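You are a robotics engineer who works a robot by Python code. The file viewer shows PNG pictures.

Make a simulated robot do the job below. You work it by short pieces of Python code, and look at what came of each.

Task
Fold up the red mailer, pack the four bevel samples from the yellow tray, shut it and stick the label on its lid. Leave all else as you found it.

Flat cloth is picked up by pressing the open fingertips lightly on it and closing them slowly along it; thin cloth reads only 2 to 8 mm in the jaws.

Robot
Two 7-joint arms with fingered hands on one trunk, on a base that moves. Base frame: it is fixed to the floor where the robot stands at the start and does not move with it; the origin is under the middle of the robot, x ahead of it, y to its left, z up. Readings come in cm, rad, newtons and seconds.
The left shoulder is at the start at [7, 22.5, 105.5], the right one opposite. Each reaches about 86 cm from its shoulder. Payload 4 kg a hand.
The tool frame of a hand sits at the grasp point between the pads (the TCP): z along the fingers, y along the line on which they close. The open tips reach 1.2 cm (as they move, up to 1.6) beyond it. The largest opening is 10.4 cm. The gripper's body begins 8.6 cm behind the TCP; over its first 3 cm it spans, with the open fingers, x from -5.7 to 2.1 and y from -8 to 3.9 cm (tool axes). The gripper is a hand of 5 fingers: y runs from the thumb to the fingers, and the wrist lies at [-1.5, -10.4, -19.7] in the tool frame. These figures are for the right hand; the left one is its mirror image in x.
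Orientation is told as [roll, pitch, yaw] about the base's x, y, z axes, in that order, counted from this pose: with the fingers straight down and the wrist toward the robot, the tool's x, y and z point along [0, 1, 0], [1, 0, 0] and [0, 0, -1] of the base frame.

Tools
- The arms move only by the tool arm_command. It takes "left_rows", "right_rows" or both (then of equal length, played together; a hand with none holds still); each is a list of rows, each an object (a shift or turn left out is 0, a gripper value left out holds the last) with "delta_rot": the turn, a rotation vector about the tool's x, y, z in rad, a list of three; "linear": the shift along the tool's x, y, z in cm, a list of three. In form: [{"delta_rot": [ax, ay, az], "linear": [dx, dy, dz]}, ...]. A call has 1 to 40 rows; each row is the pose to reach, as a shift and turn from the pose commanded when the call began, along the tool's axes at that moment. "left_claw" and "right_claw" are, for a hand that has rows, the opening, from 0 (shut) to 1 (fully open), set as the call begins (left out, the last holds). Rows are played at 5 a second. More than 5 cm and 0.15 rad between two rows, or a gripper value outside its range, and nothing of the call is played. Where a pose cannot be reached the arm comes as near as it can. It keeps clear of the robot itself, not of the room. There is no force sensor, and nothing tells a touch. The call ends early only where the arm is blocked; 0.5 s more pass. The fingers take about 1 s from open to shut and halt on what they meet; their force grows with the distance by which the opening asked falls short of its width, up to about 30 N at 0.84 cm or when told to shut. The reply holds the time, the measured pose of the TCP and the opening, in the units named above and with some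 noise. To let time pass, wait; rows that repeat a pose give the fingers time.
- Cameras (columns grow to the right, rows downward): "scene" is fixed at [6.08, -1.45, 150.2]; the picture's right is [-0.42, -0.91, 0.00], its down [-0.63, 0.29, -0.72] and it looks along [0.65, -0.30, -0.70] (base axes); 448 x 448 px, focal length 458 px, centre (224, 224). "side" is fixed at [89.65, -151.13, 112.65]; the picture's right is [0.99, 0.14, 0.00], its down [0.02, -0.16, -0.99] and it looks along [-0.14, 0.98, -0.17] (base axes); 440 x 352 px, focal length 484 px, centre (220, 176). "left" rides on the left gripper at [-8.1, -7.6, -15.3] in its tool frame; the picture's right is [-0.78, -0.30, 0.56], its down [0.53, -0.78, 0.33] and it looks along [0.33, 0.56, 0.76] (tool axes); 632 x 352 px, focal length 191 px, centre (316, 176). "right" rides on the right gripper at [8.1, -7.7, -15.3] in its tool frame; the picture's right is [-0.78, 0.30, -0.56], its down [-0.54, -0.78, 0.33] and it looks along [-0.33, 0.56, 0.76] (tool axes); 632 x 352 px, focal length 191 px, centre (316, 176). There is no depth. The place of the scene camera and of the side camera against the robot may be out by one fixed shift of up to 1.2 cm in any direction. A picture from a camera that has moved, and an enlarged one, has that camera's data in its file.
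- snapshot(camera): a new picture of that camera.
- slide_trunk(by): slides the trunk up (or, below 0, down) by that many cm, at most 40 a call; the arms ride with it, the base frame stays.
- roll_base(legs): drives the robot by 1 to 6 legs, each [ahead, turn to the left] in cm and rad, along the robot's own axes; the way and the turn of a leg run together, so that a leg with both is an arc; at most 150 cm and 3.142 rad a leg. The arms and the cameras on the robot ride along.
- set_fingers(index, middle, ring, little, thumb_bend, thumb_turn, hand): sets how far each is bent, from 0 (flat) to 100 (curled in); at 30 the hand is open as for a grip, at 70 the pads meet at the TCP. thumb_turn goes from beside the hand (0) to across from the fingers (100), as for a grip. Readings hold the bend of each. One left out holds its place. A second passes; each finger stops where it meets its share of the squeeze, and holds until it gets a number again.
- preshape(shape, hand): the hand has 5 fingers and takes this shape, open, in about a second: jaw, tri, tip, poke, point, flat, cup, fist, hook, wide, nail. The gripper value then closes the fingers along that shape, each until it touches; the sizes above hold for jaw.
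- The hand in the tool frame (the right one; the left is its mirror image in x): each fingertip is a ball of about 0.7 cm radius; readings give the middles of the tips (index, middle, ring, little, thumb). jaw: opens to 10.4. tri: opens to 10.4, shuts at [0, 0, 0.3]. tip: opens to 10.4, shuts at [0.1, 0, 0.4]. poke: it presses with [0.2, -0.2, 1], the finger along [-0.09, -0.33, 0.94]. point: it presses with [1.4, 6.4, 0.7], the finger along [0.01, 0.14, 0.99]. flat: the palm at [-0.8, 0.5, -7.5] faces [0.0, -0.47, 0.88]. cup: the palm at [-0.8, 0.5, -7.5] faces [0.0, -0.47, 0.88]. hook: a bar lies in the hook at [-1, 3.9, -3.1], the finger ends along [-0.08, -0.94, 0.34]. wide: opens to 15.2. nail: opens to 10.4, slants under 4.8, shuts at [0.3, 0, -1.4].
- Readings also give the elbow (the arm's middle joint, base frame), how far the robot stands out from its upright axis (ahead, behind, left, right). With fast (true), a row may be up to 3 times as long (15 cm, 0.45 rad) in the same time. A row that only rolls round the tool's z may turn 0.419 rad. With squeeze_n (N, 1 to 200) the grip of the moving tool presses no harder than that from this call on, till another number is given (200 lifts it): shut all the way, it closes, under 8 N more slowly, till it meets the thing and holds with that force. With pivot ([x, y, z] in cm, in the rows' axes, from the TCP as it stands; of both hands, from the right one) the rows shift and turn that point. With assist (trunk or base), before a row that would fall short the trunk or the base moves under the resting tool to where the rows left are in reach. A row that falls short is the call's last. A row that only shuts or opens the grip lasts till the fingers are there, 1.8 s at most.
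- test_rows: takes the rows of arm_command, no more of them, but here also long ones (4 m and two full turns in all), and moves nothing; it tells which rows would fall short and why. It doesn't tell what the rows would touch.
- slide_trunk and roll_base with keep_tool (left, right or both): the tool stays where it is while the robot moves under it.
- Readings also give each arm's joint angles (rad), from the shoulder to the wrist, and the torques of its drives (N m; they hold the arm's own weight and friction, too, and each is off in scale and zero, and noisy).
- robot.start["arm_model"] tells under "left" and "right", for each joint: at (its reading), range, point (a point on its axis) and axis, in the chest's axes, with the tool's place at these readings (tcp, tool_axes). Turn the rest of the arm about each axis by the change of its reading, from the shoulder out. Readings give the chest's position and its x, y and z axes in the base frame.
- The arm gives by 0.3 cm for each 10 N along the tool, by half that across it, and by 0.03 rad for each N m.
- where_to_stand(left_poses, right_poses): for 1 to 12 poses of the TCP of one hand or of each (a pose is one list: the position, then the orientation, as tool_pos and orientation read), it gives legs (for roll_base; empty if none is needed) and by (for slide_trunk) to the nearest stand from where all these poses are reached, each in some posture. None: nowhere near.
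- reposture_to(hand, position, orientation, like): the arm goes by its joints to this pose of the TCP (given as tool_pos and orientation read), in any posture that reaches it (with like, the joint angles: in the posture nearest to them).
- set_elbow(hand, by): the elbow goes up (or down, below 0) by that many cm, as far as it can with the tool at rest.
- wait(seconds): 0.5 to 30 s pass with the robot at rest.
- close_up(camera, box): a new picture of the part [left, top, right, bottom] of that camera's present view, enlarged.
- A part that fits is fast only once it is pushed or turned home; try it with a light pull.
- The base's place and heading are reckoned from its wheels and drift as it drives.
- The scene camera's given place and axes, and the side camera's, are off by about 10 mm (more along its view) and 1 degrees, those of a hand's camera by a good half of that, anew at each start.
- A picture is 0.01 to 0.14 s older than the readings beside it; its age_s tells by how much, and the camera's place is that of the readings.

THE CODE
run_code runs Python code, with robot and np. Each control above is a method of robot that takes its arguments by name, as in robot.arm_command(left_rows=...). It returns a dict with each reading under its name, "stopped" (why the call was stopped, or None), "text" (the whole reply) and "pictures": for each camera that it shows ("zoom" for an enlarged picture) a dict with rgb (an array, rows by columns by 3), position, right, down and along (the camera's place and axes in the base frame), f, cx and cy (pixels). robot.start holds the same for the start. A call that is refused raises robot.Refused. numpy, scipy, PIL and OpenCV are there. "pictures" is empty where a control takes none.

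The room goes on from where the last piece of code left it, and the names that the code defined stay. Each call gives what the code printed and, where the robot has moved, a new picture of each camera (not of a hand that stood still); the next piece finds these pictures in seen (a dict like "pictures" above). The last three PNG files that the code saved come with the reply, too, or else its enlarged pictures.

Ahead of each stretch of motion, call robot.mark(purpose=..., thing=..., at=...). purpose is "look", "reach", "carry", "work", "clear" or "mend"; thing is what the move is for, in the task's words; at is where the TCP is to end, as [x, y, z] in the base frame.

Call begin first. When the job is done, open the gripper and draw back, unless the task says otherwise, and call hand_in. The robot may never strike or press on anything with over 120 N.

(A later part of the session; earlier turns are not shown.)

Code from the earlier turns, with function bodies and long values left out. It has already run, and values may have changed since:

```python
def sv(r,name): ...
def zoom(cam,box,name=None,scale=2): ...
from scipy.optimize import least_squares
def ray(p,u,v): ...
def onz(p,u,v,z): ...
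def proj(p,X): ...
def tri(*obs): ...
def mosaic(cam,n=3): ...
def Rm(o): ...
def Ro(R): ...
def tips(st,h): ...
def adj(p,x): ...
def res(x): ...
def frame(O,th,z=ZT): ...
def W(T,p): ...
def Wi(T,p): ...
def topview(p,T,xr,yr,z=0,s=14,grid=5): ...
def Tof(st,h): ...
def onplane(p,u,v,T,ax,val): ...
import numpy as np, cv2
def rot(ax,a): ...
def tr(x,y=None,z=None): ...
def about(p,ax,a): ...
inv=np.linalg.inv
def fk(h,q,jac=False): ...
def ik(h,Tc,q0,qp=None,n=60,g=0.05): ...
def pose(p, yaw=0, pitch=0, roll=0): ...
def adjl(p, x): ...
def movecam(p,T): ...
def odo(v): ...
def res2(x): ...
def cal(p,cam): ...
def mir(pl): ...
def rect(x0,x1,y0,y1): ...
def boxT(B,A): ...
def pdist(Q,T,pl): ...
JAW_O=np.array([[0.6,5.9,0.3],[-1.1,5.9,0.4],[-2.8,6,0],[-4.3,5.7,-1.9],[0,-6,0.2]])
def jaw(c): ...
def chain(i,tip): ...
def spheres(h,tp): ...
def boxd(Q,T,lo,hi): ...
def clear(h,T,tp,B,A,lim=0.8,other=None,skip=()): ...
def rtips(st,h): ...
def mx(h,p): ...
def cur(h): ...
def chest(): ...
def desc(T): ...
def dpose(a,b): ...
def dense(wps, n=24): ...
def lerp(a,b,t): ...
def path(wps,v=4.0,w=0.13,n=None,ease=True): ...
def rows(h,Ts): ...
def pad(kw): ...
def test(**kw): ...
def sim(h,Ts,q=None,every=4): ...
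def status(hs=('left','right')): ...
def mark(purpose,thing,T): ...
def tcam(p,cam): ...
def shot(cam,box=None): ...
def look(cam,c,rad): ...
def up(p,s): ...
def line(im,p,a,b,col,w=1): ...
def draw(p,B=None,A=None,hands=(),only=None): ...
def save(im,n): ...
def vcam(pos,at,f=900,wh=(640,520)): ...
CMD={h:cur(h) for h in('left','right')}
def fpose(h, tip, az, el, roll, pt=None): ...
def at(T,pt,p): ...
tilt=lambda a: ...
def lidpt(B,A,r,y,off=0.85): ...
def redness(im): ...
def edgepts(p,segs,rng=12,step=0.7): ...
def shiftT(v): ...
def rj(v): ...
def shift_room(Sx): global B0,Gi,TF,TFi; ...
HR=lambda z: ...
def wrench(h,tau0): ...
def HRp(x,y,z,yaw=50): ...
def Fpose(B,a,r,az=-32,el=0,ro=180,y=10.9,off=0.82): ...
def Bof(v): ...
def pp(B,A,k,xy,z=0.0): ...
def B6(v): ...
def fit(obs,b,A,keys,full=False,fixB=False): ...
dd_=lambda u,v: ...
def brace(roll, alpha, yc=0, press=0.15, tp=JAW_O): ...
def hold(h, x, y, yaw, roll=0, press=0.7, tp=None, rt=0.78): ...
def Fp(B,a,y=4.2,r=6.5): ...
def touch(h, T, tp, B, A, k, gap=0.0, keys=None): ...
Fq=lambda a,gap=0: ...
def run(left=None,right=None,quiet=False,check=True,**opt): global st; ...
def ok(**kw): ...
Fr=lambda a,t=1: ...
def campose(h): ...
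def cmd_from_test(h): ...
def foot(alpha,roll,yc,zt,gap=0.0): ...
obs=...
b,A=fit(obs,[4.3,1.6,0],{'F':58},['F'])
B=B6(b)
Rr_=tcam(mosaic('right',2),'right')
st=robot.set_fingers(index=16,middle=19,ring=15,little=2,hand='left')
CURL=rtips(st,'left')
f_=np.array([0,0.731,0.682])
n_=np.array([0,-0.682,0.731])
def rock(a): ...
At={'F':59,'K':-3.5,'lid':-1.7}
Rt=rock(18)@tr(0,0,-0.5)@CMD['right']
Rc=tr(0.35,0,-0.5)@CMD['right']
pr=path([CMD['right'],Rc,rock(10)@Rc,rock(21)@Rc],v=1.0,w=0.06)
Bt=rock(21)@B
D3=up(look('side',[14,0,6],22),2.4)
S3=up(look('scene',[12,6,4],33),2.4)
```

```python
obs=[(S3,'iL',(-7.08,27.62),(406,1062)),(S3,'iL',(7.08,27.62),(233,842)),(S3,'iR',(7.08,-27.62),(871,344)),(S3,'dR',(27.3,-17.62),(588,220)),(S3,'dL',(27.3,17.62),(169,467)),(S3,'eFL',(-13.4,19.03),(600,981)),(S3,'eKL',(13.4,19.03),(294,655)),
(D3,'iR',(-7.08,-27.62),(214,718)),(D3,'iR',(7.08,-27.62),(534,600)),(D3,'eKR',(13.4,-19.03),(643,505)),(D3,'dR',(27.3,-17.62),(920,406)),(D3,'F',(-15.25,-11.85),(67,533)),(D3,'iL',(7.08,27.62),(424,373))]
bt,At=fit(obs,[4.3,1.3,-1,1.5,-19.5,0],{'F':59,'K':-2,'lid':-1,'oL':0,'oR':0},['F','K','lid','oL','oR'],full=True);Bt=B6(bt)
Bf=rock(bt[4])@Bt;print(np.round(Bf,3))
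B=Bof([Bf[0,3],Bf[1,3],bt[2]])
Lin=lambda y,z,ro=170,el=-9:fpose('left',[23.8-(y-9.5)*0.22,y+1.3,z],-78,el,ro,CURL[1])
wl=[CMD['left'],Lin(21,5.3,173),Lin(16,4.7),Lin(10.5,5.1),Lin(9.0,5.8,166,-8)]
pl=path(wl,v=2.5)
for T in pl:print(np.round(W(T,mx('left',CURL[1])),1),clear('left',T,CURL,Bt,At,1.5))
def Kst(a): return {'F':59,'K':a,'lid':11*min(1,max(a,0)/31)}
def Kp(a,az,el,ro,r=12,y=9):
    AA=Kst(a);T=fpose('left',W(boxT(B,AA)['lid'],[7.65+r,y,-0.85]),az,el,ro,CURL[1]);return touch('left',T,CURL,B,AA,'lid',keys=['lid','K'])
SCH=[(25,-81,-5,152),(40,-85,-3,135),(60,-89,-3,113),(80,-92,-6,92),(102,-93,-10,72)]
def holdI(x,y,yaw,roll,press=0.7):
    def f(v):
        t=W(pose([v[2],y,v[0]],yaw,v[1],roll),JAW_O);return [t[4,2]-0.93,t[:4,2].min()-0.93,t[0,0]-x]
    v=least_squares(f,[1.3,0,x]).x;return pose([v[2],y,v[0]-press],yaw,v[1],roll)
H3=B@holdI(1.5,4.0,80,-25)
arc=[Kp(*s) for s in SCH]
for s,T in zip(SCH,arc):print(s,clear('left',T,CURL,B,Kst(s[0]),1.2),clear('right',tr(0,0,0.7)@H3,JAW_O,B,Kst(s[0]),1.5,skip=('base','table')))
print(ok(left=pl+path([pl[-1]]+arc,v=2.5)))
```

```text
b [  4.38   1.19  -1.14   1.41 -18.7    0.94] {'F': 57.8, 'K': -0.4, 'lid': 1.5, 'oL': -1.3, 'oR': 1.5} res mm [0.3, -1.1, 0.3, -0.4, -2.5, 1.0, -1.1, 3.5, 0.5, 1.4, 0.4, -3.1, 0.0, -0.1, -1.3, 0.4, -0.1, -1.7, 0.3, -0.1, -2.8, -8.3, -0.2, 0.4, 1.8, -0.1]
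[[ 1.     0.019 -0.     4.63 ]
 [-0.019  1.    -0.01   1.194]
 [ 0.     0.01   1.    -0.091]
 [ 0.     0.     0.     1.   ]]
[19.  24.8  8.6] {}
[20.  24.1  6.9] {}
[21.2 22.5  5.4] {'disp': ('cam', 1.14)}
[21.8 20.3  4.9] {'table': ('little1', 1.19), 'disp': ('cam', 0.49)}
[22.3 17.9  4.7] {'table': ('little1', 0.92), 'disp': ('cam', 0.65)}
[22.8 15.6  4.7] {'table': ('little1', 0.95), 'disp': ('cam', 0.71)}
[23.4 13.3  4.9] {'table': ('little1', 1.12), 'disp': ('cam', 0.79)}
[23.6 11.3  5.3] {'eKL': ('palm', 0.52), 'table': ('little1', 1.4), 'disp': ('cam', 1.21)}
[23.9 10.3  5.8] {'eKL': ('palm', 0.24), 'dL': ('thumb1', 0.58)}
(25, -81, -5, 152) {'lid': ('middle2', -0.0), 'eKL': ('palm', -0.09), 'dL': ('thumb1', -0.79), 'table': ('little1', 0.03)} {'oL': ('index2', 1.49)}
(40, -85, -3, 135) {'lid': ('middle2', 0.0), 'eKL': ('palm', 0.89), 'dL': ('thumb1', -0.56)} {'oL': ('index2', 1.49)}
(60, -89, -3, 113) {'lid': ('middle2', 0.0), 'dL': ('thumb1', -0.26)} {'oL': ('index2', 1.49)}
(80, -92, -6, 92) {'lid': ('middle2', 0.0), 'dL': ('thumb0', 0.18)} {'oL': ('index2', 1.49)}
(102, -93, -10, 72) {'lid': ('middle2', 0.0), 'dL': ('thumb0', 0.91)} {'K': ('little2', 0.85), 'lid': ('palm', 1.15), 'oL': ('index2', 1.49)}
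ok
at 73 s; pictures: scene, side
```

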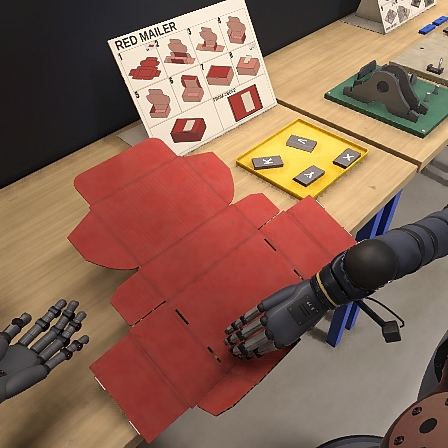

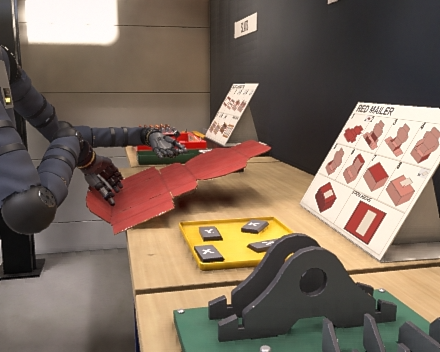

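```python
Lin=lambda y,z,ro=170,el=-8,az=-74:fpose('left',[24.3-(y-9.5)*0.27,y+1.3,z],az,el,ro,CURL[1])
Lend=touch('left',Lin(8.8,6.3,164,-5,-77),CURL,Bt,At,'lid',gap=0.1,keys=['lid','K'])
pl=path([CMD['left'],Lin(21,5.4,174),Lin(16,4.9),Lin(11.5,5.3,168,-7),Lend],v=2.5)
for T in pl:print(np.round(W(T,mx('left',CURL[1])),1),clear('left',T,CURL,Bt,At,1.6))
mark('reach','back wall of the red mailer',pl[-1]);run(left=pl)
D3=up(look('side',[14,0,6],22),2.4);save(draw(D3,Bt,At),'b.png')
```

```text
[19.  24.7  8.6] {}
[20.  23.9  6.9] {}
[21.2 22.3  5.4] {}
[21.9 20.   5. ] {'table': ('little1', 1.29)}
[22.5 17.7  4.9] {'table': ('little1', 1.05)}
[23.1 15.3  5. ] {'table': ('little1', 1.04)}
[23.7 12.9  5.3] {'eKL': ('palm', 1.43), 'table': ('little1', 1.22)}
[24.  11.   6.4] {'lid': ('middle2', 0.99), 'eKL': ('palm', 0.09), 'dL': ('thumb1', 0.74)}
[24.1 10.1  7.4] {'lid': ('middle2', 0.1), 'eKL': ('palm', -0.22), 'dL': ('thumb1', -0.46)}
t 75.4
left ([22.37, 15.42, 13.55], [-60.5, -45.0, -156.0]) err [-0.15  0.31  0.3 ] [-0.4 -0.9  0.2] open 4.08 [16.0, 19.0, 15.0, 0.0, 75.0, 6.0] 
   q [0.667, 0.382, -0.323, 0.873, 2.171, -1.435, 1.173] tau [14.86, 4.56, 2.96, 5.68, 1.05, -0.04, -0.03] elb [-12.  34.  13.] 
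   tips [[26.03, 11.35, 7.82], [24.06, 10.37, 7.73], [22.42, 10.62, 6.48], [20.05, 12.41, 4.21], [28.25, 16.4, 7.75]]
at 76 s; pictures: scene, left, side, b.png
```

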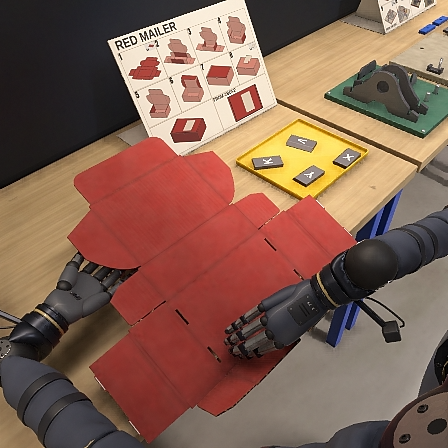

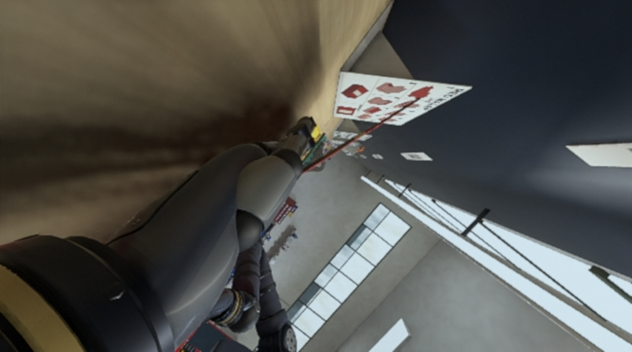

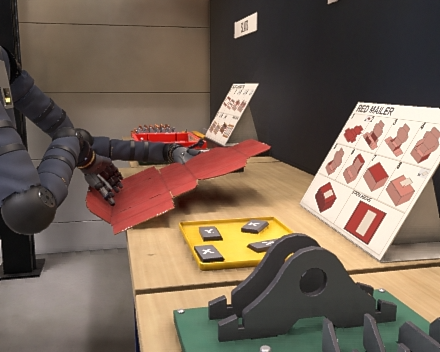

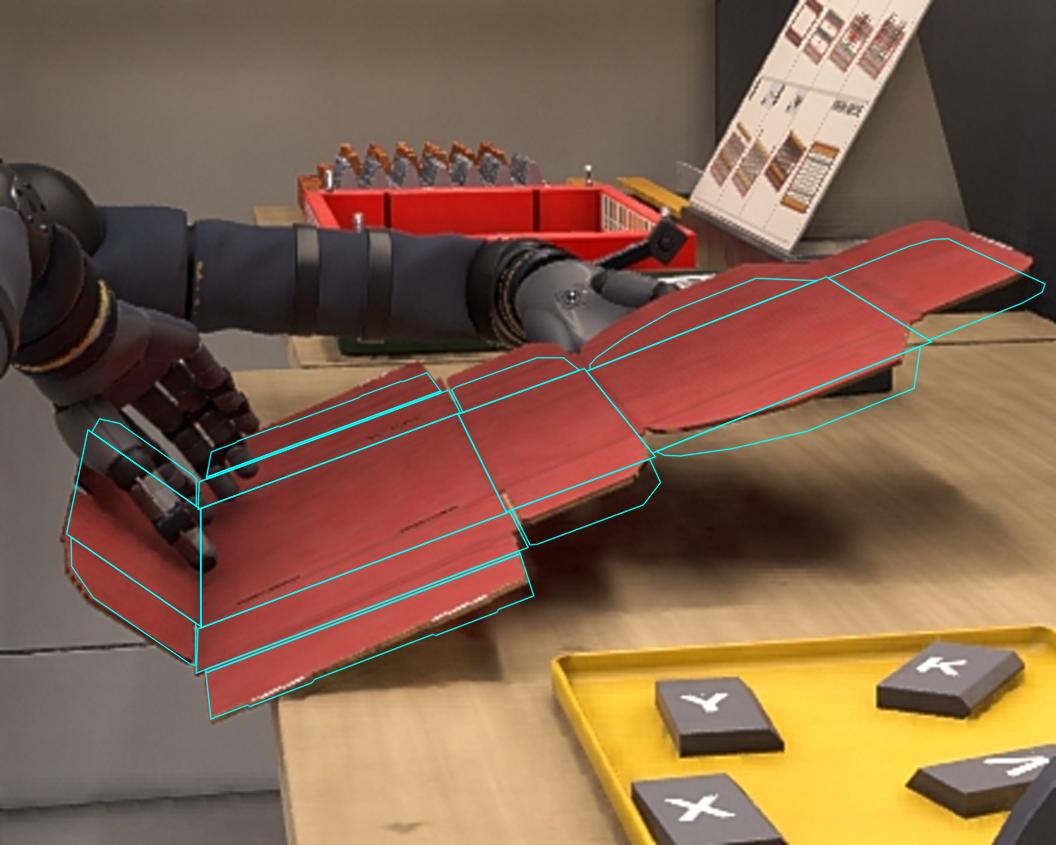

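```python
status(('right',))
tt=np.array(st['right_fingertips'][4]);pth=W(CMD['right'],tt);Bt2=rock(21)@B
print(Wi(Bt2,pth),desc(inv(Bt2)@CMD['right']))
pB=Wi(Bt2,pth);pB[2]=min(pB[2],0.62)
def sw(yaw,roll,lift,p):
    def f(v):
        t=W(at(pose([0,0,0],yaw,v[0],roll),tt,p),JAW_O);return [t[:4,2].min()-0.98-lift]
    return at(pose([0,0,0],yaw,least_squares(f,[0]).x[0],roll),tt,p)
w1=[CMD['right'],Bt2@sw(76,-9,0.25,pB),Bt2@sw(60,-4,0.3,pB),Bt2@sw(44,0,-0.15,pB)]
pE=pB.copy();pE[2]=0.4
Hf=sw(44,0,-0.95,pE)
w2=[w1[-1],rock(14)@B@lerp(sw(44,0,-0.15,pB),Hf,0.45),rock(7)@B@lerp(sw(44,0,-0.15,pB),Hf,0.8),B@Hf]
pr=path(w1+w2[1:],v=1.5,w=0.1)
print(len(pr),W(Hf,JAW_O).round(2),ok(right=pr))
for T in pr[:9]:print(Wi(Bt2,W(T,[tt,JAW_O[0],JAW_O[1]])).round(2).tolist(),clear('right',T,JAW_O,Bt2,At,0.3,skip=('base',)))
for a in(95,102,108):print(a,clear('right',B@tr(0,0,0.7)@Hf,JAW_O,B,Kst(a),1.5,skip=('base','table')))
```

```text
right ([-2.78, 4.41, 0.48], [88.1, 2.5, -34.1]) err [-0.15  0.01  0.27] [ 0.4 -0.2  0.2] open 8.99 [37.0, 30.0, 30.0, 30.0, 38.0, 97.0] 
   q [0.426, 0.461, -1.196, 2.258, 0.178, -1.145, -0.283] tau [7.86, 2.42, 3.64, 4.73, -0.13, 0.14, -0.04] elb [-18. -36.   8.] 
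   tips [[-2.83, 9.42, -0.04], [-1.46, 10.3, 1.03], [-0.34, 10.2, 2.29], [-0.11, 9.81, 4.74], [-3.02, -1.13, 0.09]]
[-7.30194821 -2.48569056  0.8865138 ] ([-7.04, 3.07, 1.11], [88.4, 1.1, -13.0])
14 [[ 0.61  5.81  0.13]
 [ 1.79  4.59  0.03]
 [ 3.05  3.44  0.43]
 [ 3.88  2.16  2.33]
 [-7.53 -2.89  0.29]] ok
[[-7.3, -2.49, 0.81], [-6.9, 8.98, 0.92], [-5.22, 8.85, 1.18]] {'F': ('thumb2', -0.17)}
[[-7.3, -2.49, 0.7], [-6.05, 8.9, 1.09], [-4.38, 8.65, 1.31]] {'F': ('thumb2', -0.27)}
[[-7.3, -2.49, 0.62], [-5.03, 8.74, 1.22], [-3.39, 8.33, 1.39]] {'F': ('thumb2', -0.36)}
[[-7.3, -2.48, 0.6], [-4.01, 8.49, 1.29], [-2.41, 7.93, 1.41]] {'F': ('thumb2', -0.41)}
[[-7.3, -2.49, 0.61], [-3.0, 8.13, 1.32], [-1.46, 7.42, 1.39]] {'F': ('thumb2', -0.44)}
[[-7.3, -2.49, 0.62], [-2.04, 7.68, 1.28], [-0.56, 6.84, 1.31]] {'F': ('thumb2', -0.48)}
[[-7.34, -2.5, 0.61], [-1.14, 7.13, 1.21], [0.26, 6.15, 1.2]] {'F': ('thumb2', -0.55)}
[[-7.37, -2.53, 0.6], [-0.28, 6.48, 1.13], [1.01, 5.38, 1.09]] {'F': ('thumb2', -0.62)}
[[-7.33, -2.5, 0.61], [0.54, 5.84, 0.96], [1.73, 4.63, 0.88]] {'F': ('thumb2', -0.61)}
95 {'F': ('thumb2', -0.34)}
102 {'F': ('thumb2', -0.34)}
108 {'F': ('thumb2', -0.34), 'K': ('little0', 1.26), 'lid': ('little0', 1.29)}
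at 78 s; pictures: scene, side
```

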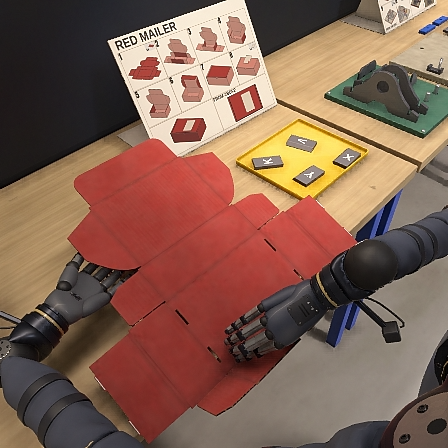

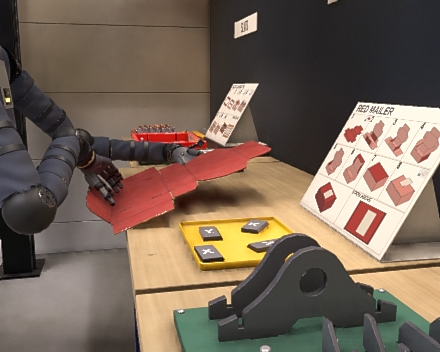

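```python
pB=Wi(Bt2,pth);pB[2]=0.8;pB[0]+=0.1
pE=pB+[0.15,0,-0.3];Hf=sw(44,0,-0.95,pE);Hs=sw(44,0,-0.15,pB)
pr=path([CMD['right'],Bt2@sw(76,-9,0.2,pB),Bt2@sw(60,-4,0.25,pB),Bt2@Hs,rock(14)@B@lerp(Hs,Hf,0.45),rock(7)@B@lerp(Hs,Hf,0.8),B@Hf],v=1.3,w=0.1)
mark('work','base of the red mailer',pr[-1]);run(right=pr,right_claw=1.0);status(('left',))
D3=up(look('side',[14,0,7],22),2.4);save(draw(D3,B,Kst(30)),'b.png')
S3=up(look('scene',[12,6,4],33),2.4);save(draw(S3,B,Kst(30)),'a.png')
```

```text
t 80.8
right ([1.59, 2.62, 1.37], [43.0, 1.1, -0.2]) err [-0.11  0.09  0.85] [ 1.1 -1.5  0.2] open 9.07 [31.0, 31.0, 30.0, 30.0, 38.0, 98.0] 
   q [0.332, 0.22, -0.791, 2.117, 0.293, -1.51, 0.234] tau [6.29, 2.1, 1.48, 1.81, -0.04, -0.67, -0.04] elb [-20. -28.   5.] 
   tips [[5.5, 7.12, 1.21], [6.58, 5.86, 1.06], [7.8, 4.67, 1.52], [8.64, 3.31, 3.42], [-2.53, -1.26, 1.09]]
left ([22.23, 15.32, 13.52], [-60.4, -45.0, -155.4]) err [-0.29  0.21  0.27] [-0.2 -1.2 -0.1] open 4.08 [16.0, 22.0, 15.0, 0.0, 75.0, 6.0] 
   q [0.672, 0.38, -0.325, 0.857, 2.169, -1.447, 1.161] tau [16.72, 3.43, 3.7, 5.99, 1.68, -0.33, -0.08] elb [-12.  34.  13.] 
   tips [[25.91, 11.24, 7.8], [23.97, 10.5, 8.14], [22.3, 10.54, 6.43], [19.86, 12.44, 4.12], [28.15, 16.29, 7.76]]
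at 81 s; pictures: scene, right, side, b.png, a.png
```

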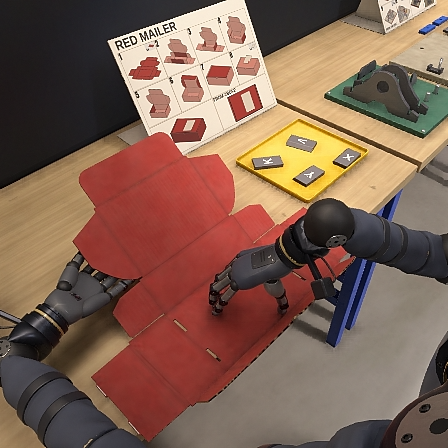

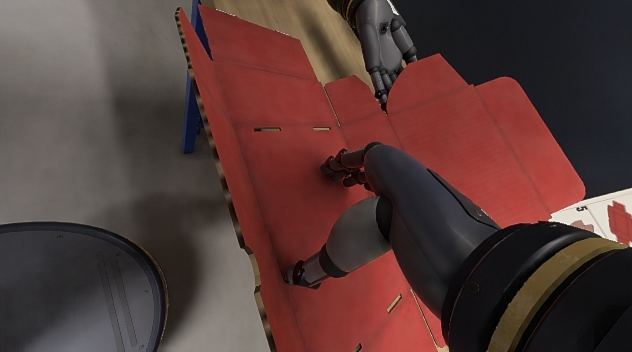

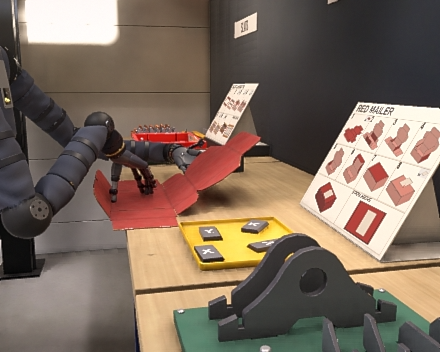

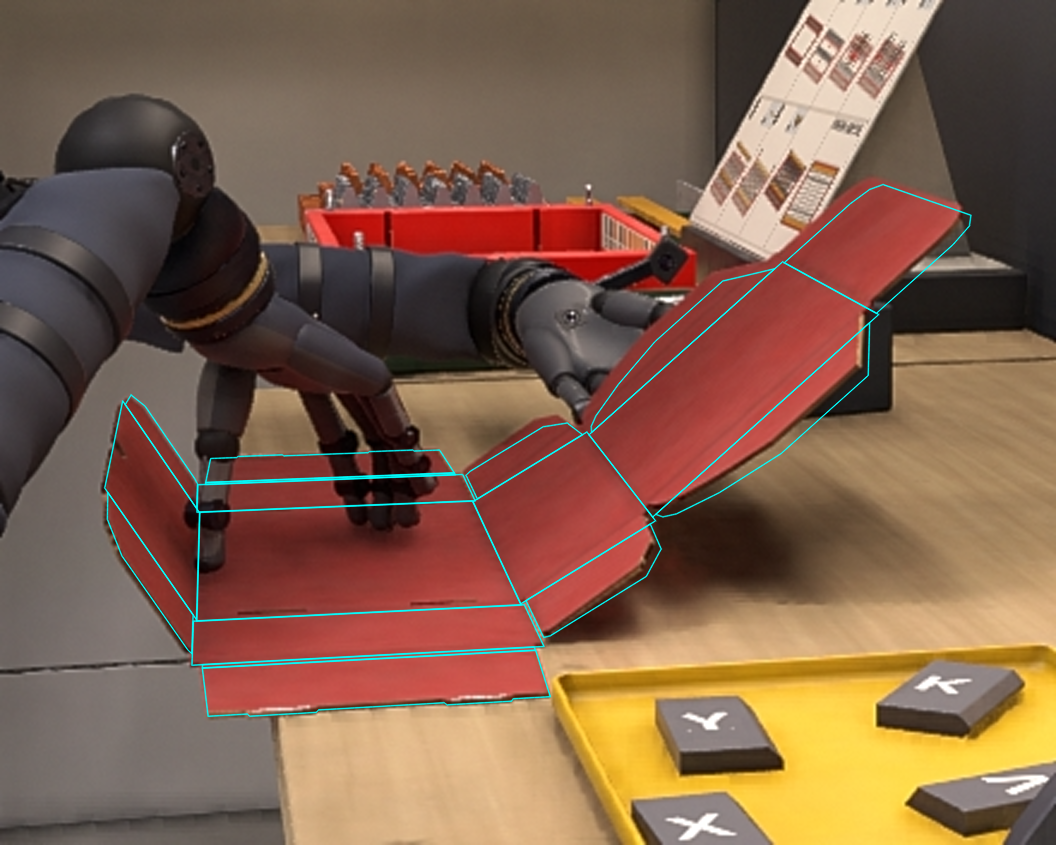

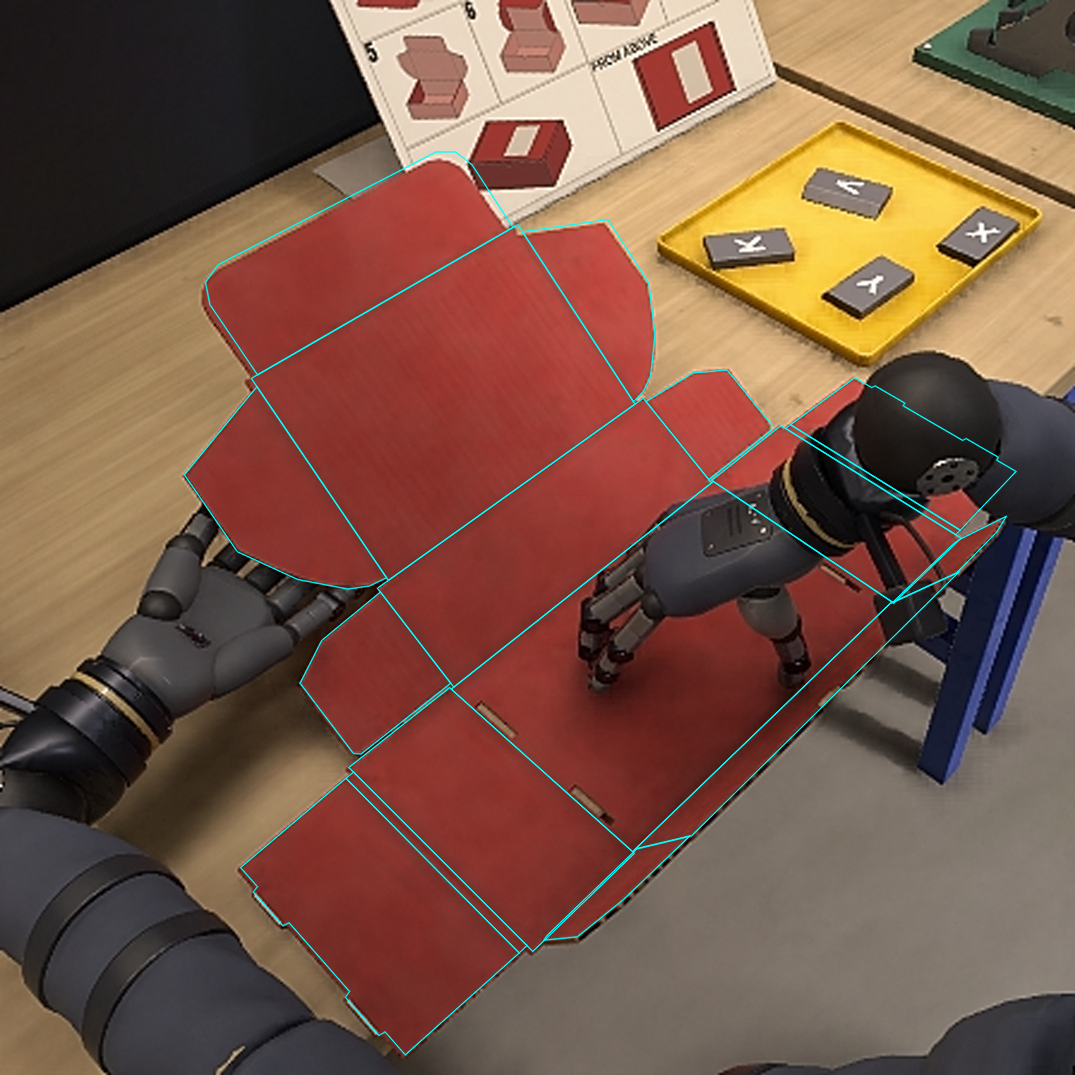

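```python
SCH=[(42,-84,-3,133),(60,-89,-3,113),(80,-92,-6,92)]
pl=path([CMD['left']]+[Kp(*s) for s in SCH],v=2.2,w=0.11)
mark('work','back wall of the red mailer',pl[-1]);run(left=pl);status(('right',))
D3=up(look('side',[12,0,13],19),2.4);save(draw(D3,B,Kst(80)),'b.png')
```

```text
t 84.6
left ([9.32, 15.92, 14.07], [-48.5, -4.6, -86.6]) err [-0.15  0.16  0.19] [-0.4 -1.4  0.2] open 4.07 [16.0, 20.0, 15.0, 0.0, 75.0, 6.0] 
   q [0.641, 0.456, -0.298, 1.126, 2.039, -1.759, 0.126] tau [13.14, 5.02, 3.07, 4.85, 1.0, -0.28, -0.15] elb [-14.  36.  13.] 
   tips [[14.94, 10.58, 14.25], [14.25, 10.31, 12.34], [15.29, 10.81, 10.49], [16.94, 13.11, 8.22], [16.67, 14.47, 17.88]]
right ([1.73, 2.63, 1.28], [42.9, 1.0, -0.1]) err [0.04 0.1  0.76] [ 1.1 -1.4 -0. ] open 9.43 [31.0, 30.0, 30.0, 30.0, 35.0, 97.0] 
   q [0.333, 0.218, -0.791, 2.115, 0.293, -1.513, 0.234] tau [6.34, 2.24, 1.48, 2.21, 0.3, -0.99, -0.14] elb [-20. -28.   5.] 
   tips [[5.66, 7.12, 1.11], [6.9, 5.94, 1.04], [7.95, 4.66, 1.41], [8.79, 3.29, 3.31], [-2.53, -1.32, 1.05]]
at 85 s; pictures: scene, left, side, b.png
```

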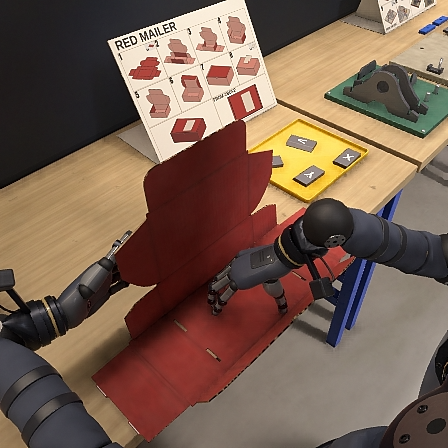

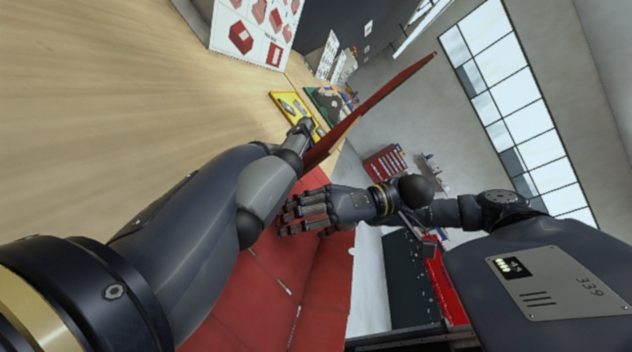

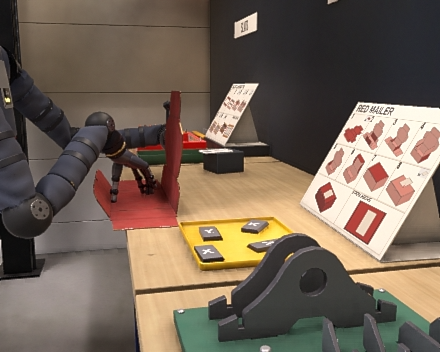

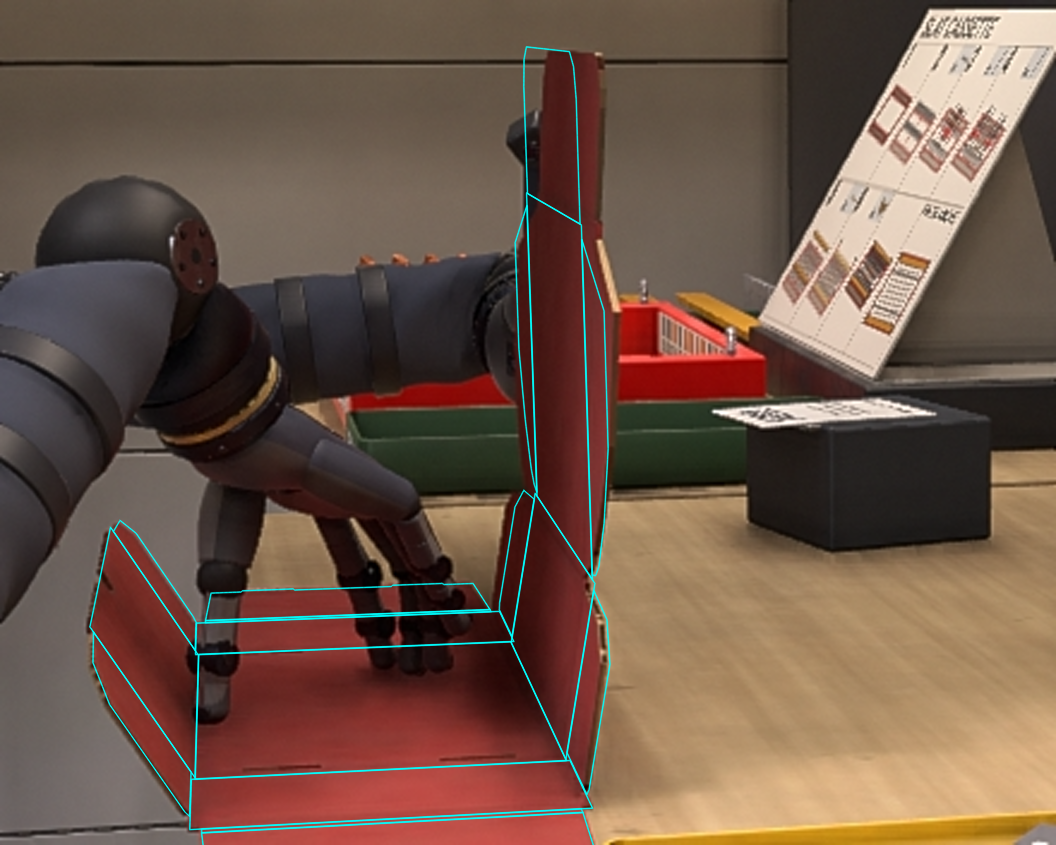

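```python
def Kst(a): return {'F':59,'K':a,'lid':8*min(1,max(a,0)/31)}
pl=path([CMD['left'],Kp(93,-93,-8,81),Kp(107,-93,-11,68)],v=2.2,w=0.11)
print(clear('right',cur('right'),rtips(st,'right'),B,Kst(107),1.5,skip=('base','table')))
run(left=pl)
D3=up(look('side',[10,0,13],19),2.4);save(draw(D3,B,Kst(107)),'b.png')
# plan the way on to the back-left ear
def search(h,tp,Bx,AA,k,xy,pt,o0,rng,other=None,skip=(),need=0.6,w=(1,1,1),keys=None):
    best=None;Ts=boxT(Bx,AA);tip=W(Ts[k],[xy[0],xy[1],-0.85])
    for az in rng[0]:
        for el in rng[1]:
            for ro in rng[2]:
                c=np.linalg.norm((np.array([az,el,ro])-o0)*w)/100
                if best and c>best[0]:continue
                T=touch(h,fpose(h,tip,az,el,ro,pt),tp,Bx,AA,k,keys=keys)
                c+=np.linalg.norm(W(T,mx(h,pt))-tip)*0.6
                cl=clear(h,T,tp,Bx,AA,need,other=other,skip=tuple(skip)+(k,)+tuple(keys or()))
                c+=sum(need-d for _,d in cl.values())*2
                if best is None or c<best[0]:best=(c,(az,el,ro),T,cl)
    return best
oR=('right',cur('right'),rtips(st,'right'))
for ph in(0,30,60,90,105):
    r_=search('left',CURL,B,{'F':59,'K':61,'lid':0,'eKL':ph},'eKL',(12.6,17.8),CURL[1],[-88,-15,90],([-95,-85,-75],[-10,-20,-30],[50,70,90,110]),oR)
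    print(ph,r_[1],r_[3],round(r_[0],2),W(r_[2],mx('left',CURL[1])).round(1))
```

```text
{'F': ('thumb2', 0.06), 'K': ('little0', 1.07), 'lid': ('little0', 1.08)}
t 88.4
left ([4.06, 16.41, 11.81], [-53.3, 7.2, -65.5]) err [-0.06  0.21 -0.05] [-0.2 -1.1  0.2] open 3.99 [17.0, 22.0, 15.0, 0.0, 75.0, 6.0] 
   q [0.49, 0.536, -0.239, 1.442, 1.948, -1.721, -0.143] tau [12.12, 5.24, 3.25, 4.59, 1.18, -0.26, -0.16] elb [-18.  39.  11.] 
   tips [[8.71, 10.54, 13.98], [8.38, 10.59, 12.3], [10.66, 11.01, 10.48], [13.21, 13.28, 9.26], [9.14, 14.11, 18.1]]
0 (-85, -30, 90) {} 0.3 [16.  18.8  3.9]
30 (-85, -10, 90) {} 0.13 [13.2 18.5  5.5]
60 (-85, -10, 90) {} 0.08 [10.8 16.6  6.7]
90 (-85, -10, 90) {} 0.08 [ 9.7 13.8  7.3]
105 (-85, -20, 90) {} 0.08 [ 9.7 12.2  7.3]
at 88 s; pictures: scene, left, side, b.png
```

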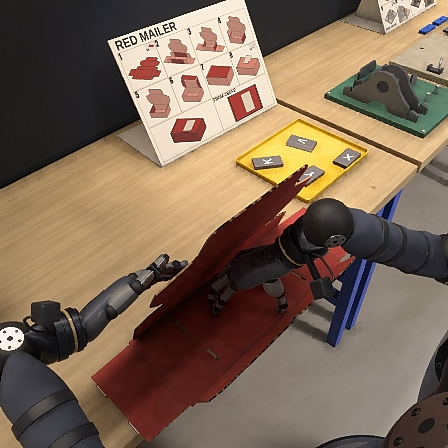

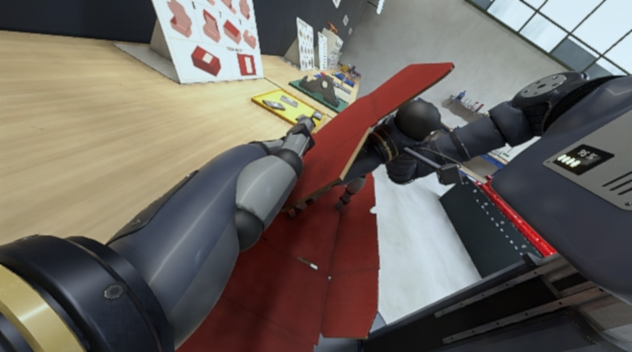

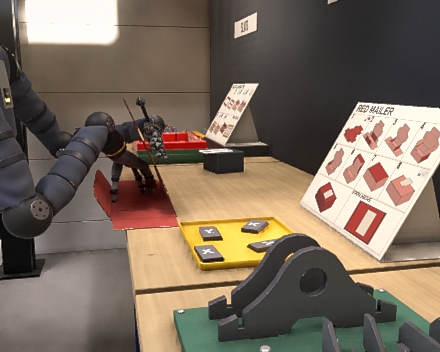

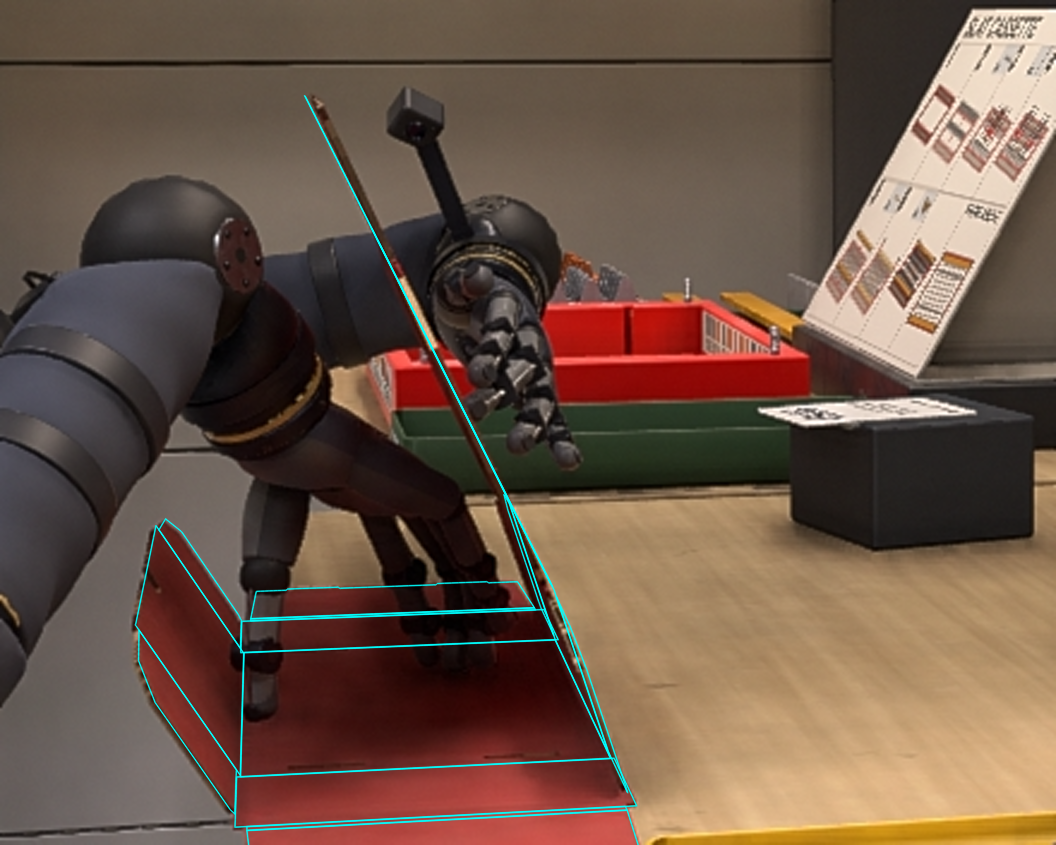

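```python
def Kq(a,l,az,el,ro,r=12,y=9):
    AA={'K':a,'lid':l};T=fpose('left',W(boxT(B,AA)['lid'],[7.65+r,y,-0.85]),az,el,ro,CURL[1]);return touch('left',T,CURL,B,AA,'lid',keys=['lid','K','dL','eKL'])
pl=path([CMD['left'],Kq(85,3,-91,-9,88),Kq(62,0,-88,-9,108,11,9.5),Kq(44,0,-85,-10,120,10,11)],v=3,w=0.12)
for T in pl[-3:]:print(clear('left',T,CURL,B,{'K':44},1.5))
mark('clear','back wall of the red mailer',pl[-1]);run(left=pl)
D3=up(look('side',[14,0,13],19),2.4);save(draw(D3,B,{'F':59,'K':55}),'b.png')
```

```text
{'lid': ('index2', -0.55), 'dL': ('index1', -0.56)}
{'lid': ('index2', 1.26), 'dL': ('thumb1', -0.96), 'table': ('little2', 0.58)}
{'dL': ('thumb1', 0.18), 'table': ('little2', -0.42)}
t 91.7
left ([17.3, 16.63, 9.78], [-42.9, -26.5, -105.2]) err [-0.06  0.12  0.4 ] [-0.3 -1.1  0. ] open 4.06 [15.0, 19.0, 15.0, 0.0, 75.0, 6.0] 
   q [0.843, 0.354, -0.36, 0.567, 1.96, -1.754, 0.309] tau [16.67, 3.08, 2.32, 5.2, 1.06, -0.22, -0.16] elb [-8. 34. 16.] 
   tips [[23.24, 12.36, 6.86], [21.89, 11.98, 5.36], [21.61, 12.76, 3.38], [21.59, 15.34, 0.83], [25.71, 16.57, 9.59]]
at 92 s; pictures: scene, right, left, side, b.png
```

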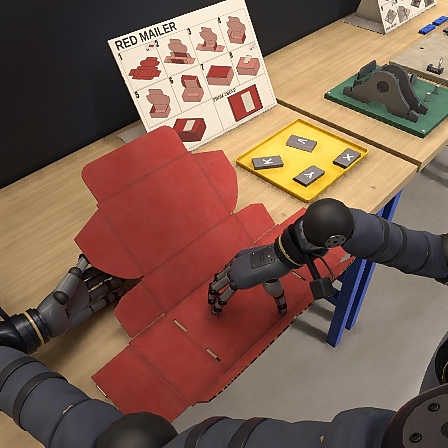

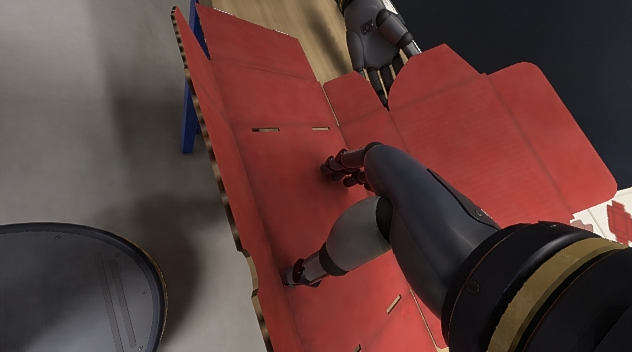

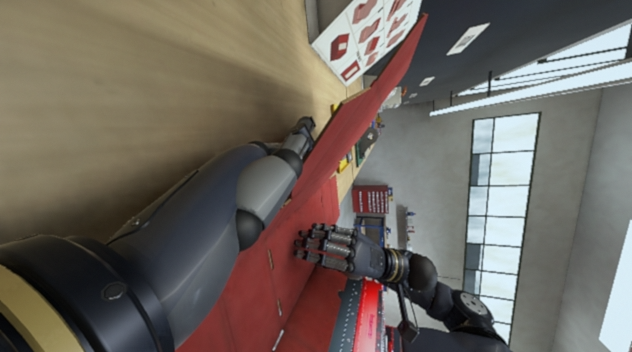

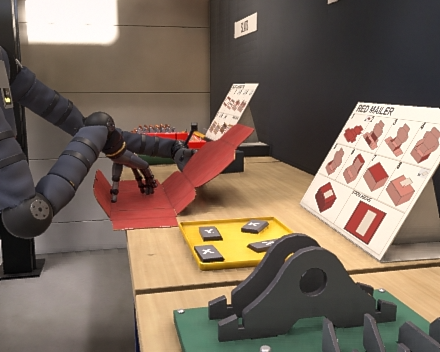

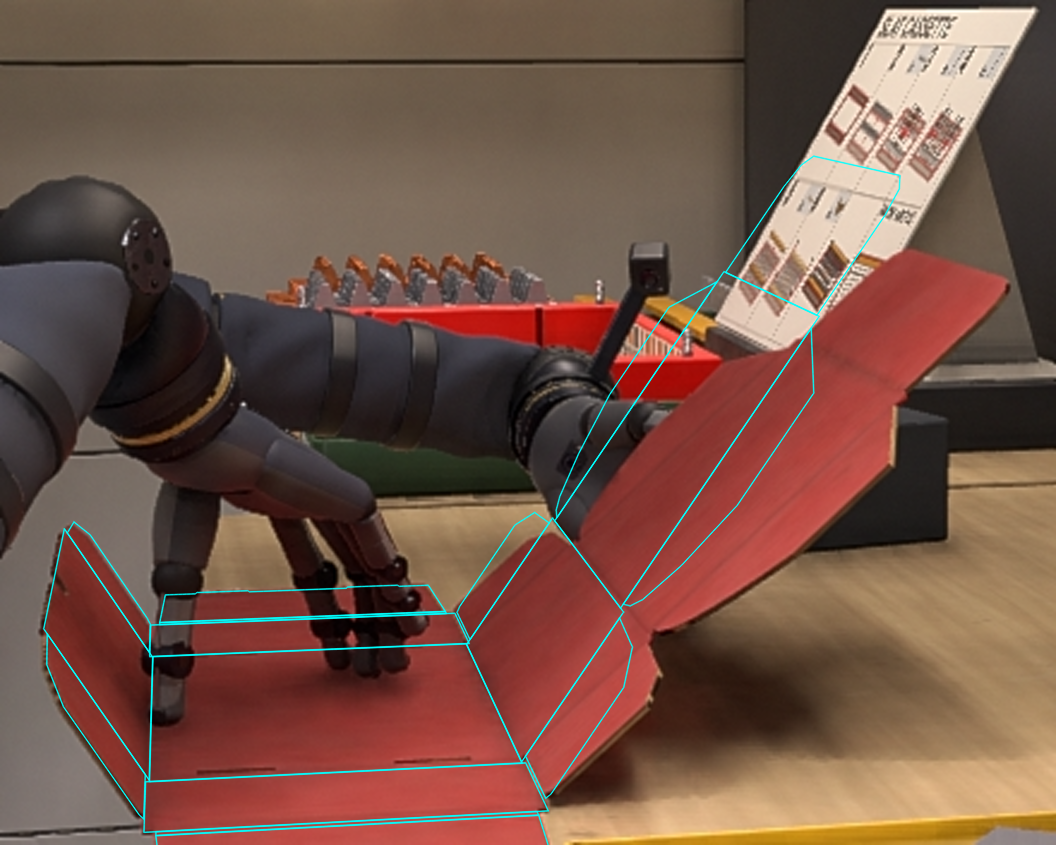

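```python
S3=up(look('scene',[14,6,7],28),2.4);save(draw(S3,B,{'F':59,'K':43}),'a.png')
obs=[(D3,'eKR',(13.4,-19.03),(650,706)),(D3,'K',(15.3,-11.85),(651,636)),(D3,'dR',(27.3,-17.62),(892,463)),(D3,'lid',(30.2,-11),(905,398)),(D3,'eFR',(-13.4,-19.03),(61,706)),(D3,'F',(-15.25,-11.85),(41,629))]
b=[B[0,3],B[1,3],-1.14]
_,A=fit(obs,b,{'F':59,'K':43,'lid':0},['F','K','lid'],fixB=True)
print(clear('left',cur('left'),rtips(st,'left'),B,A,2.5))
save(up(look('left',[24,15,10],9),2)['rgb'],'b.png')
save(up(look('right',[20,15,8],9),2)['rgb'],'c.png')
```

```text
b [ 4.63  1.19 -1.14  0.    0.    0.  ] {'F': 58.3, 'K': 42.8, 'lid': -1.2} res mm [-1.3, 0.0, 0.7, -0.1, 0.6, 0.0, 0.6, -1.8, 0.4, 0.7, 0.3, 0.4]
{'lid': ('index2', 1.48), 'dL': ('thumb1', -0.43), 'table': ('little2', 0.11)}
at 93 s; pictures: a.png, b.png, c.png
```

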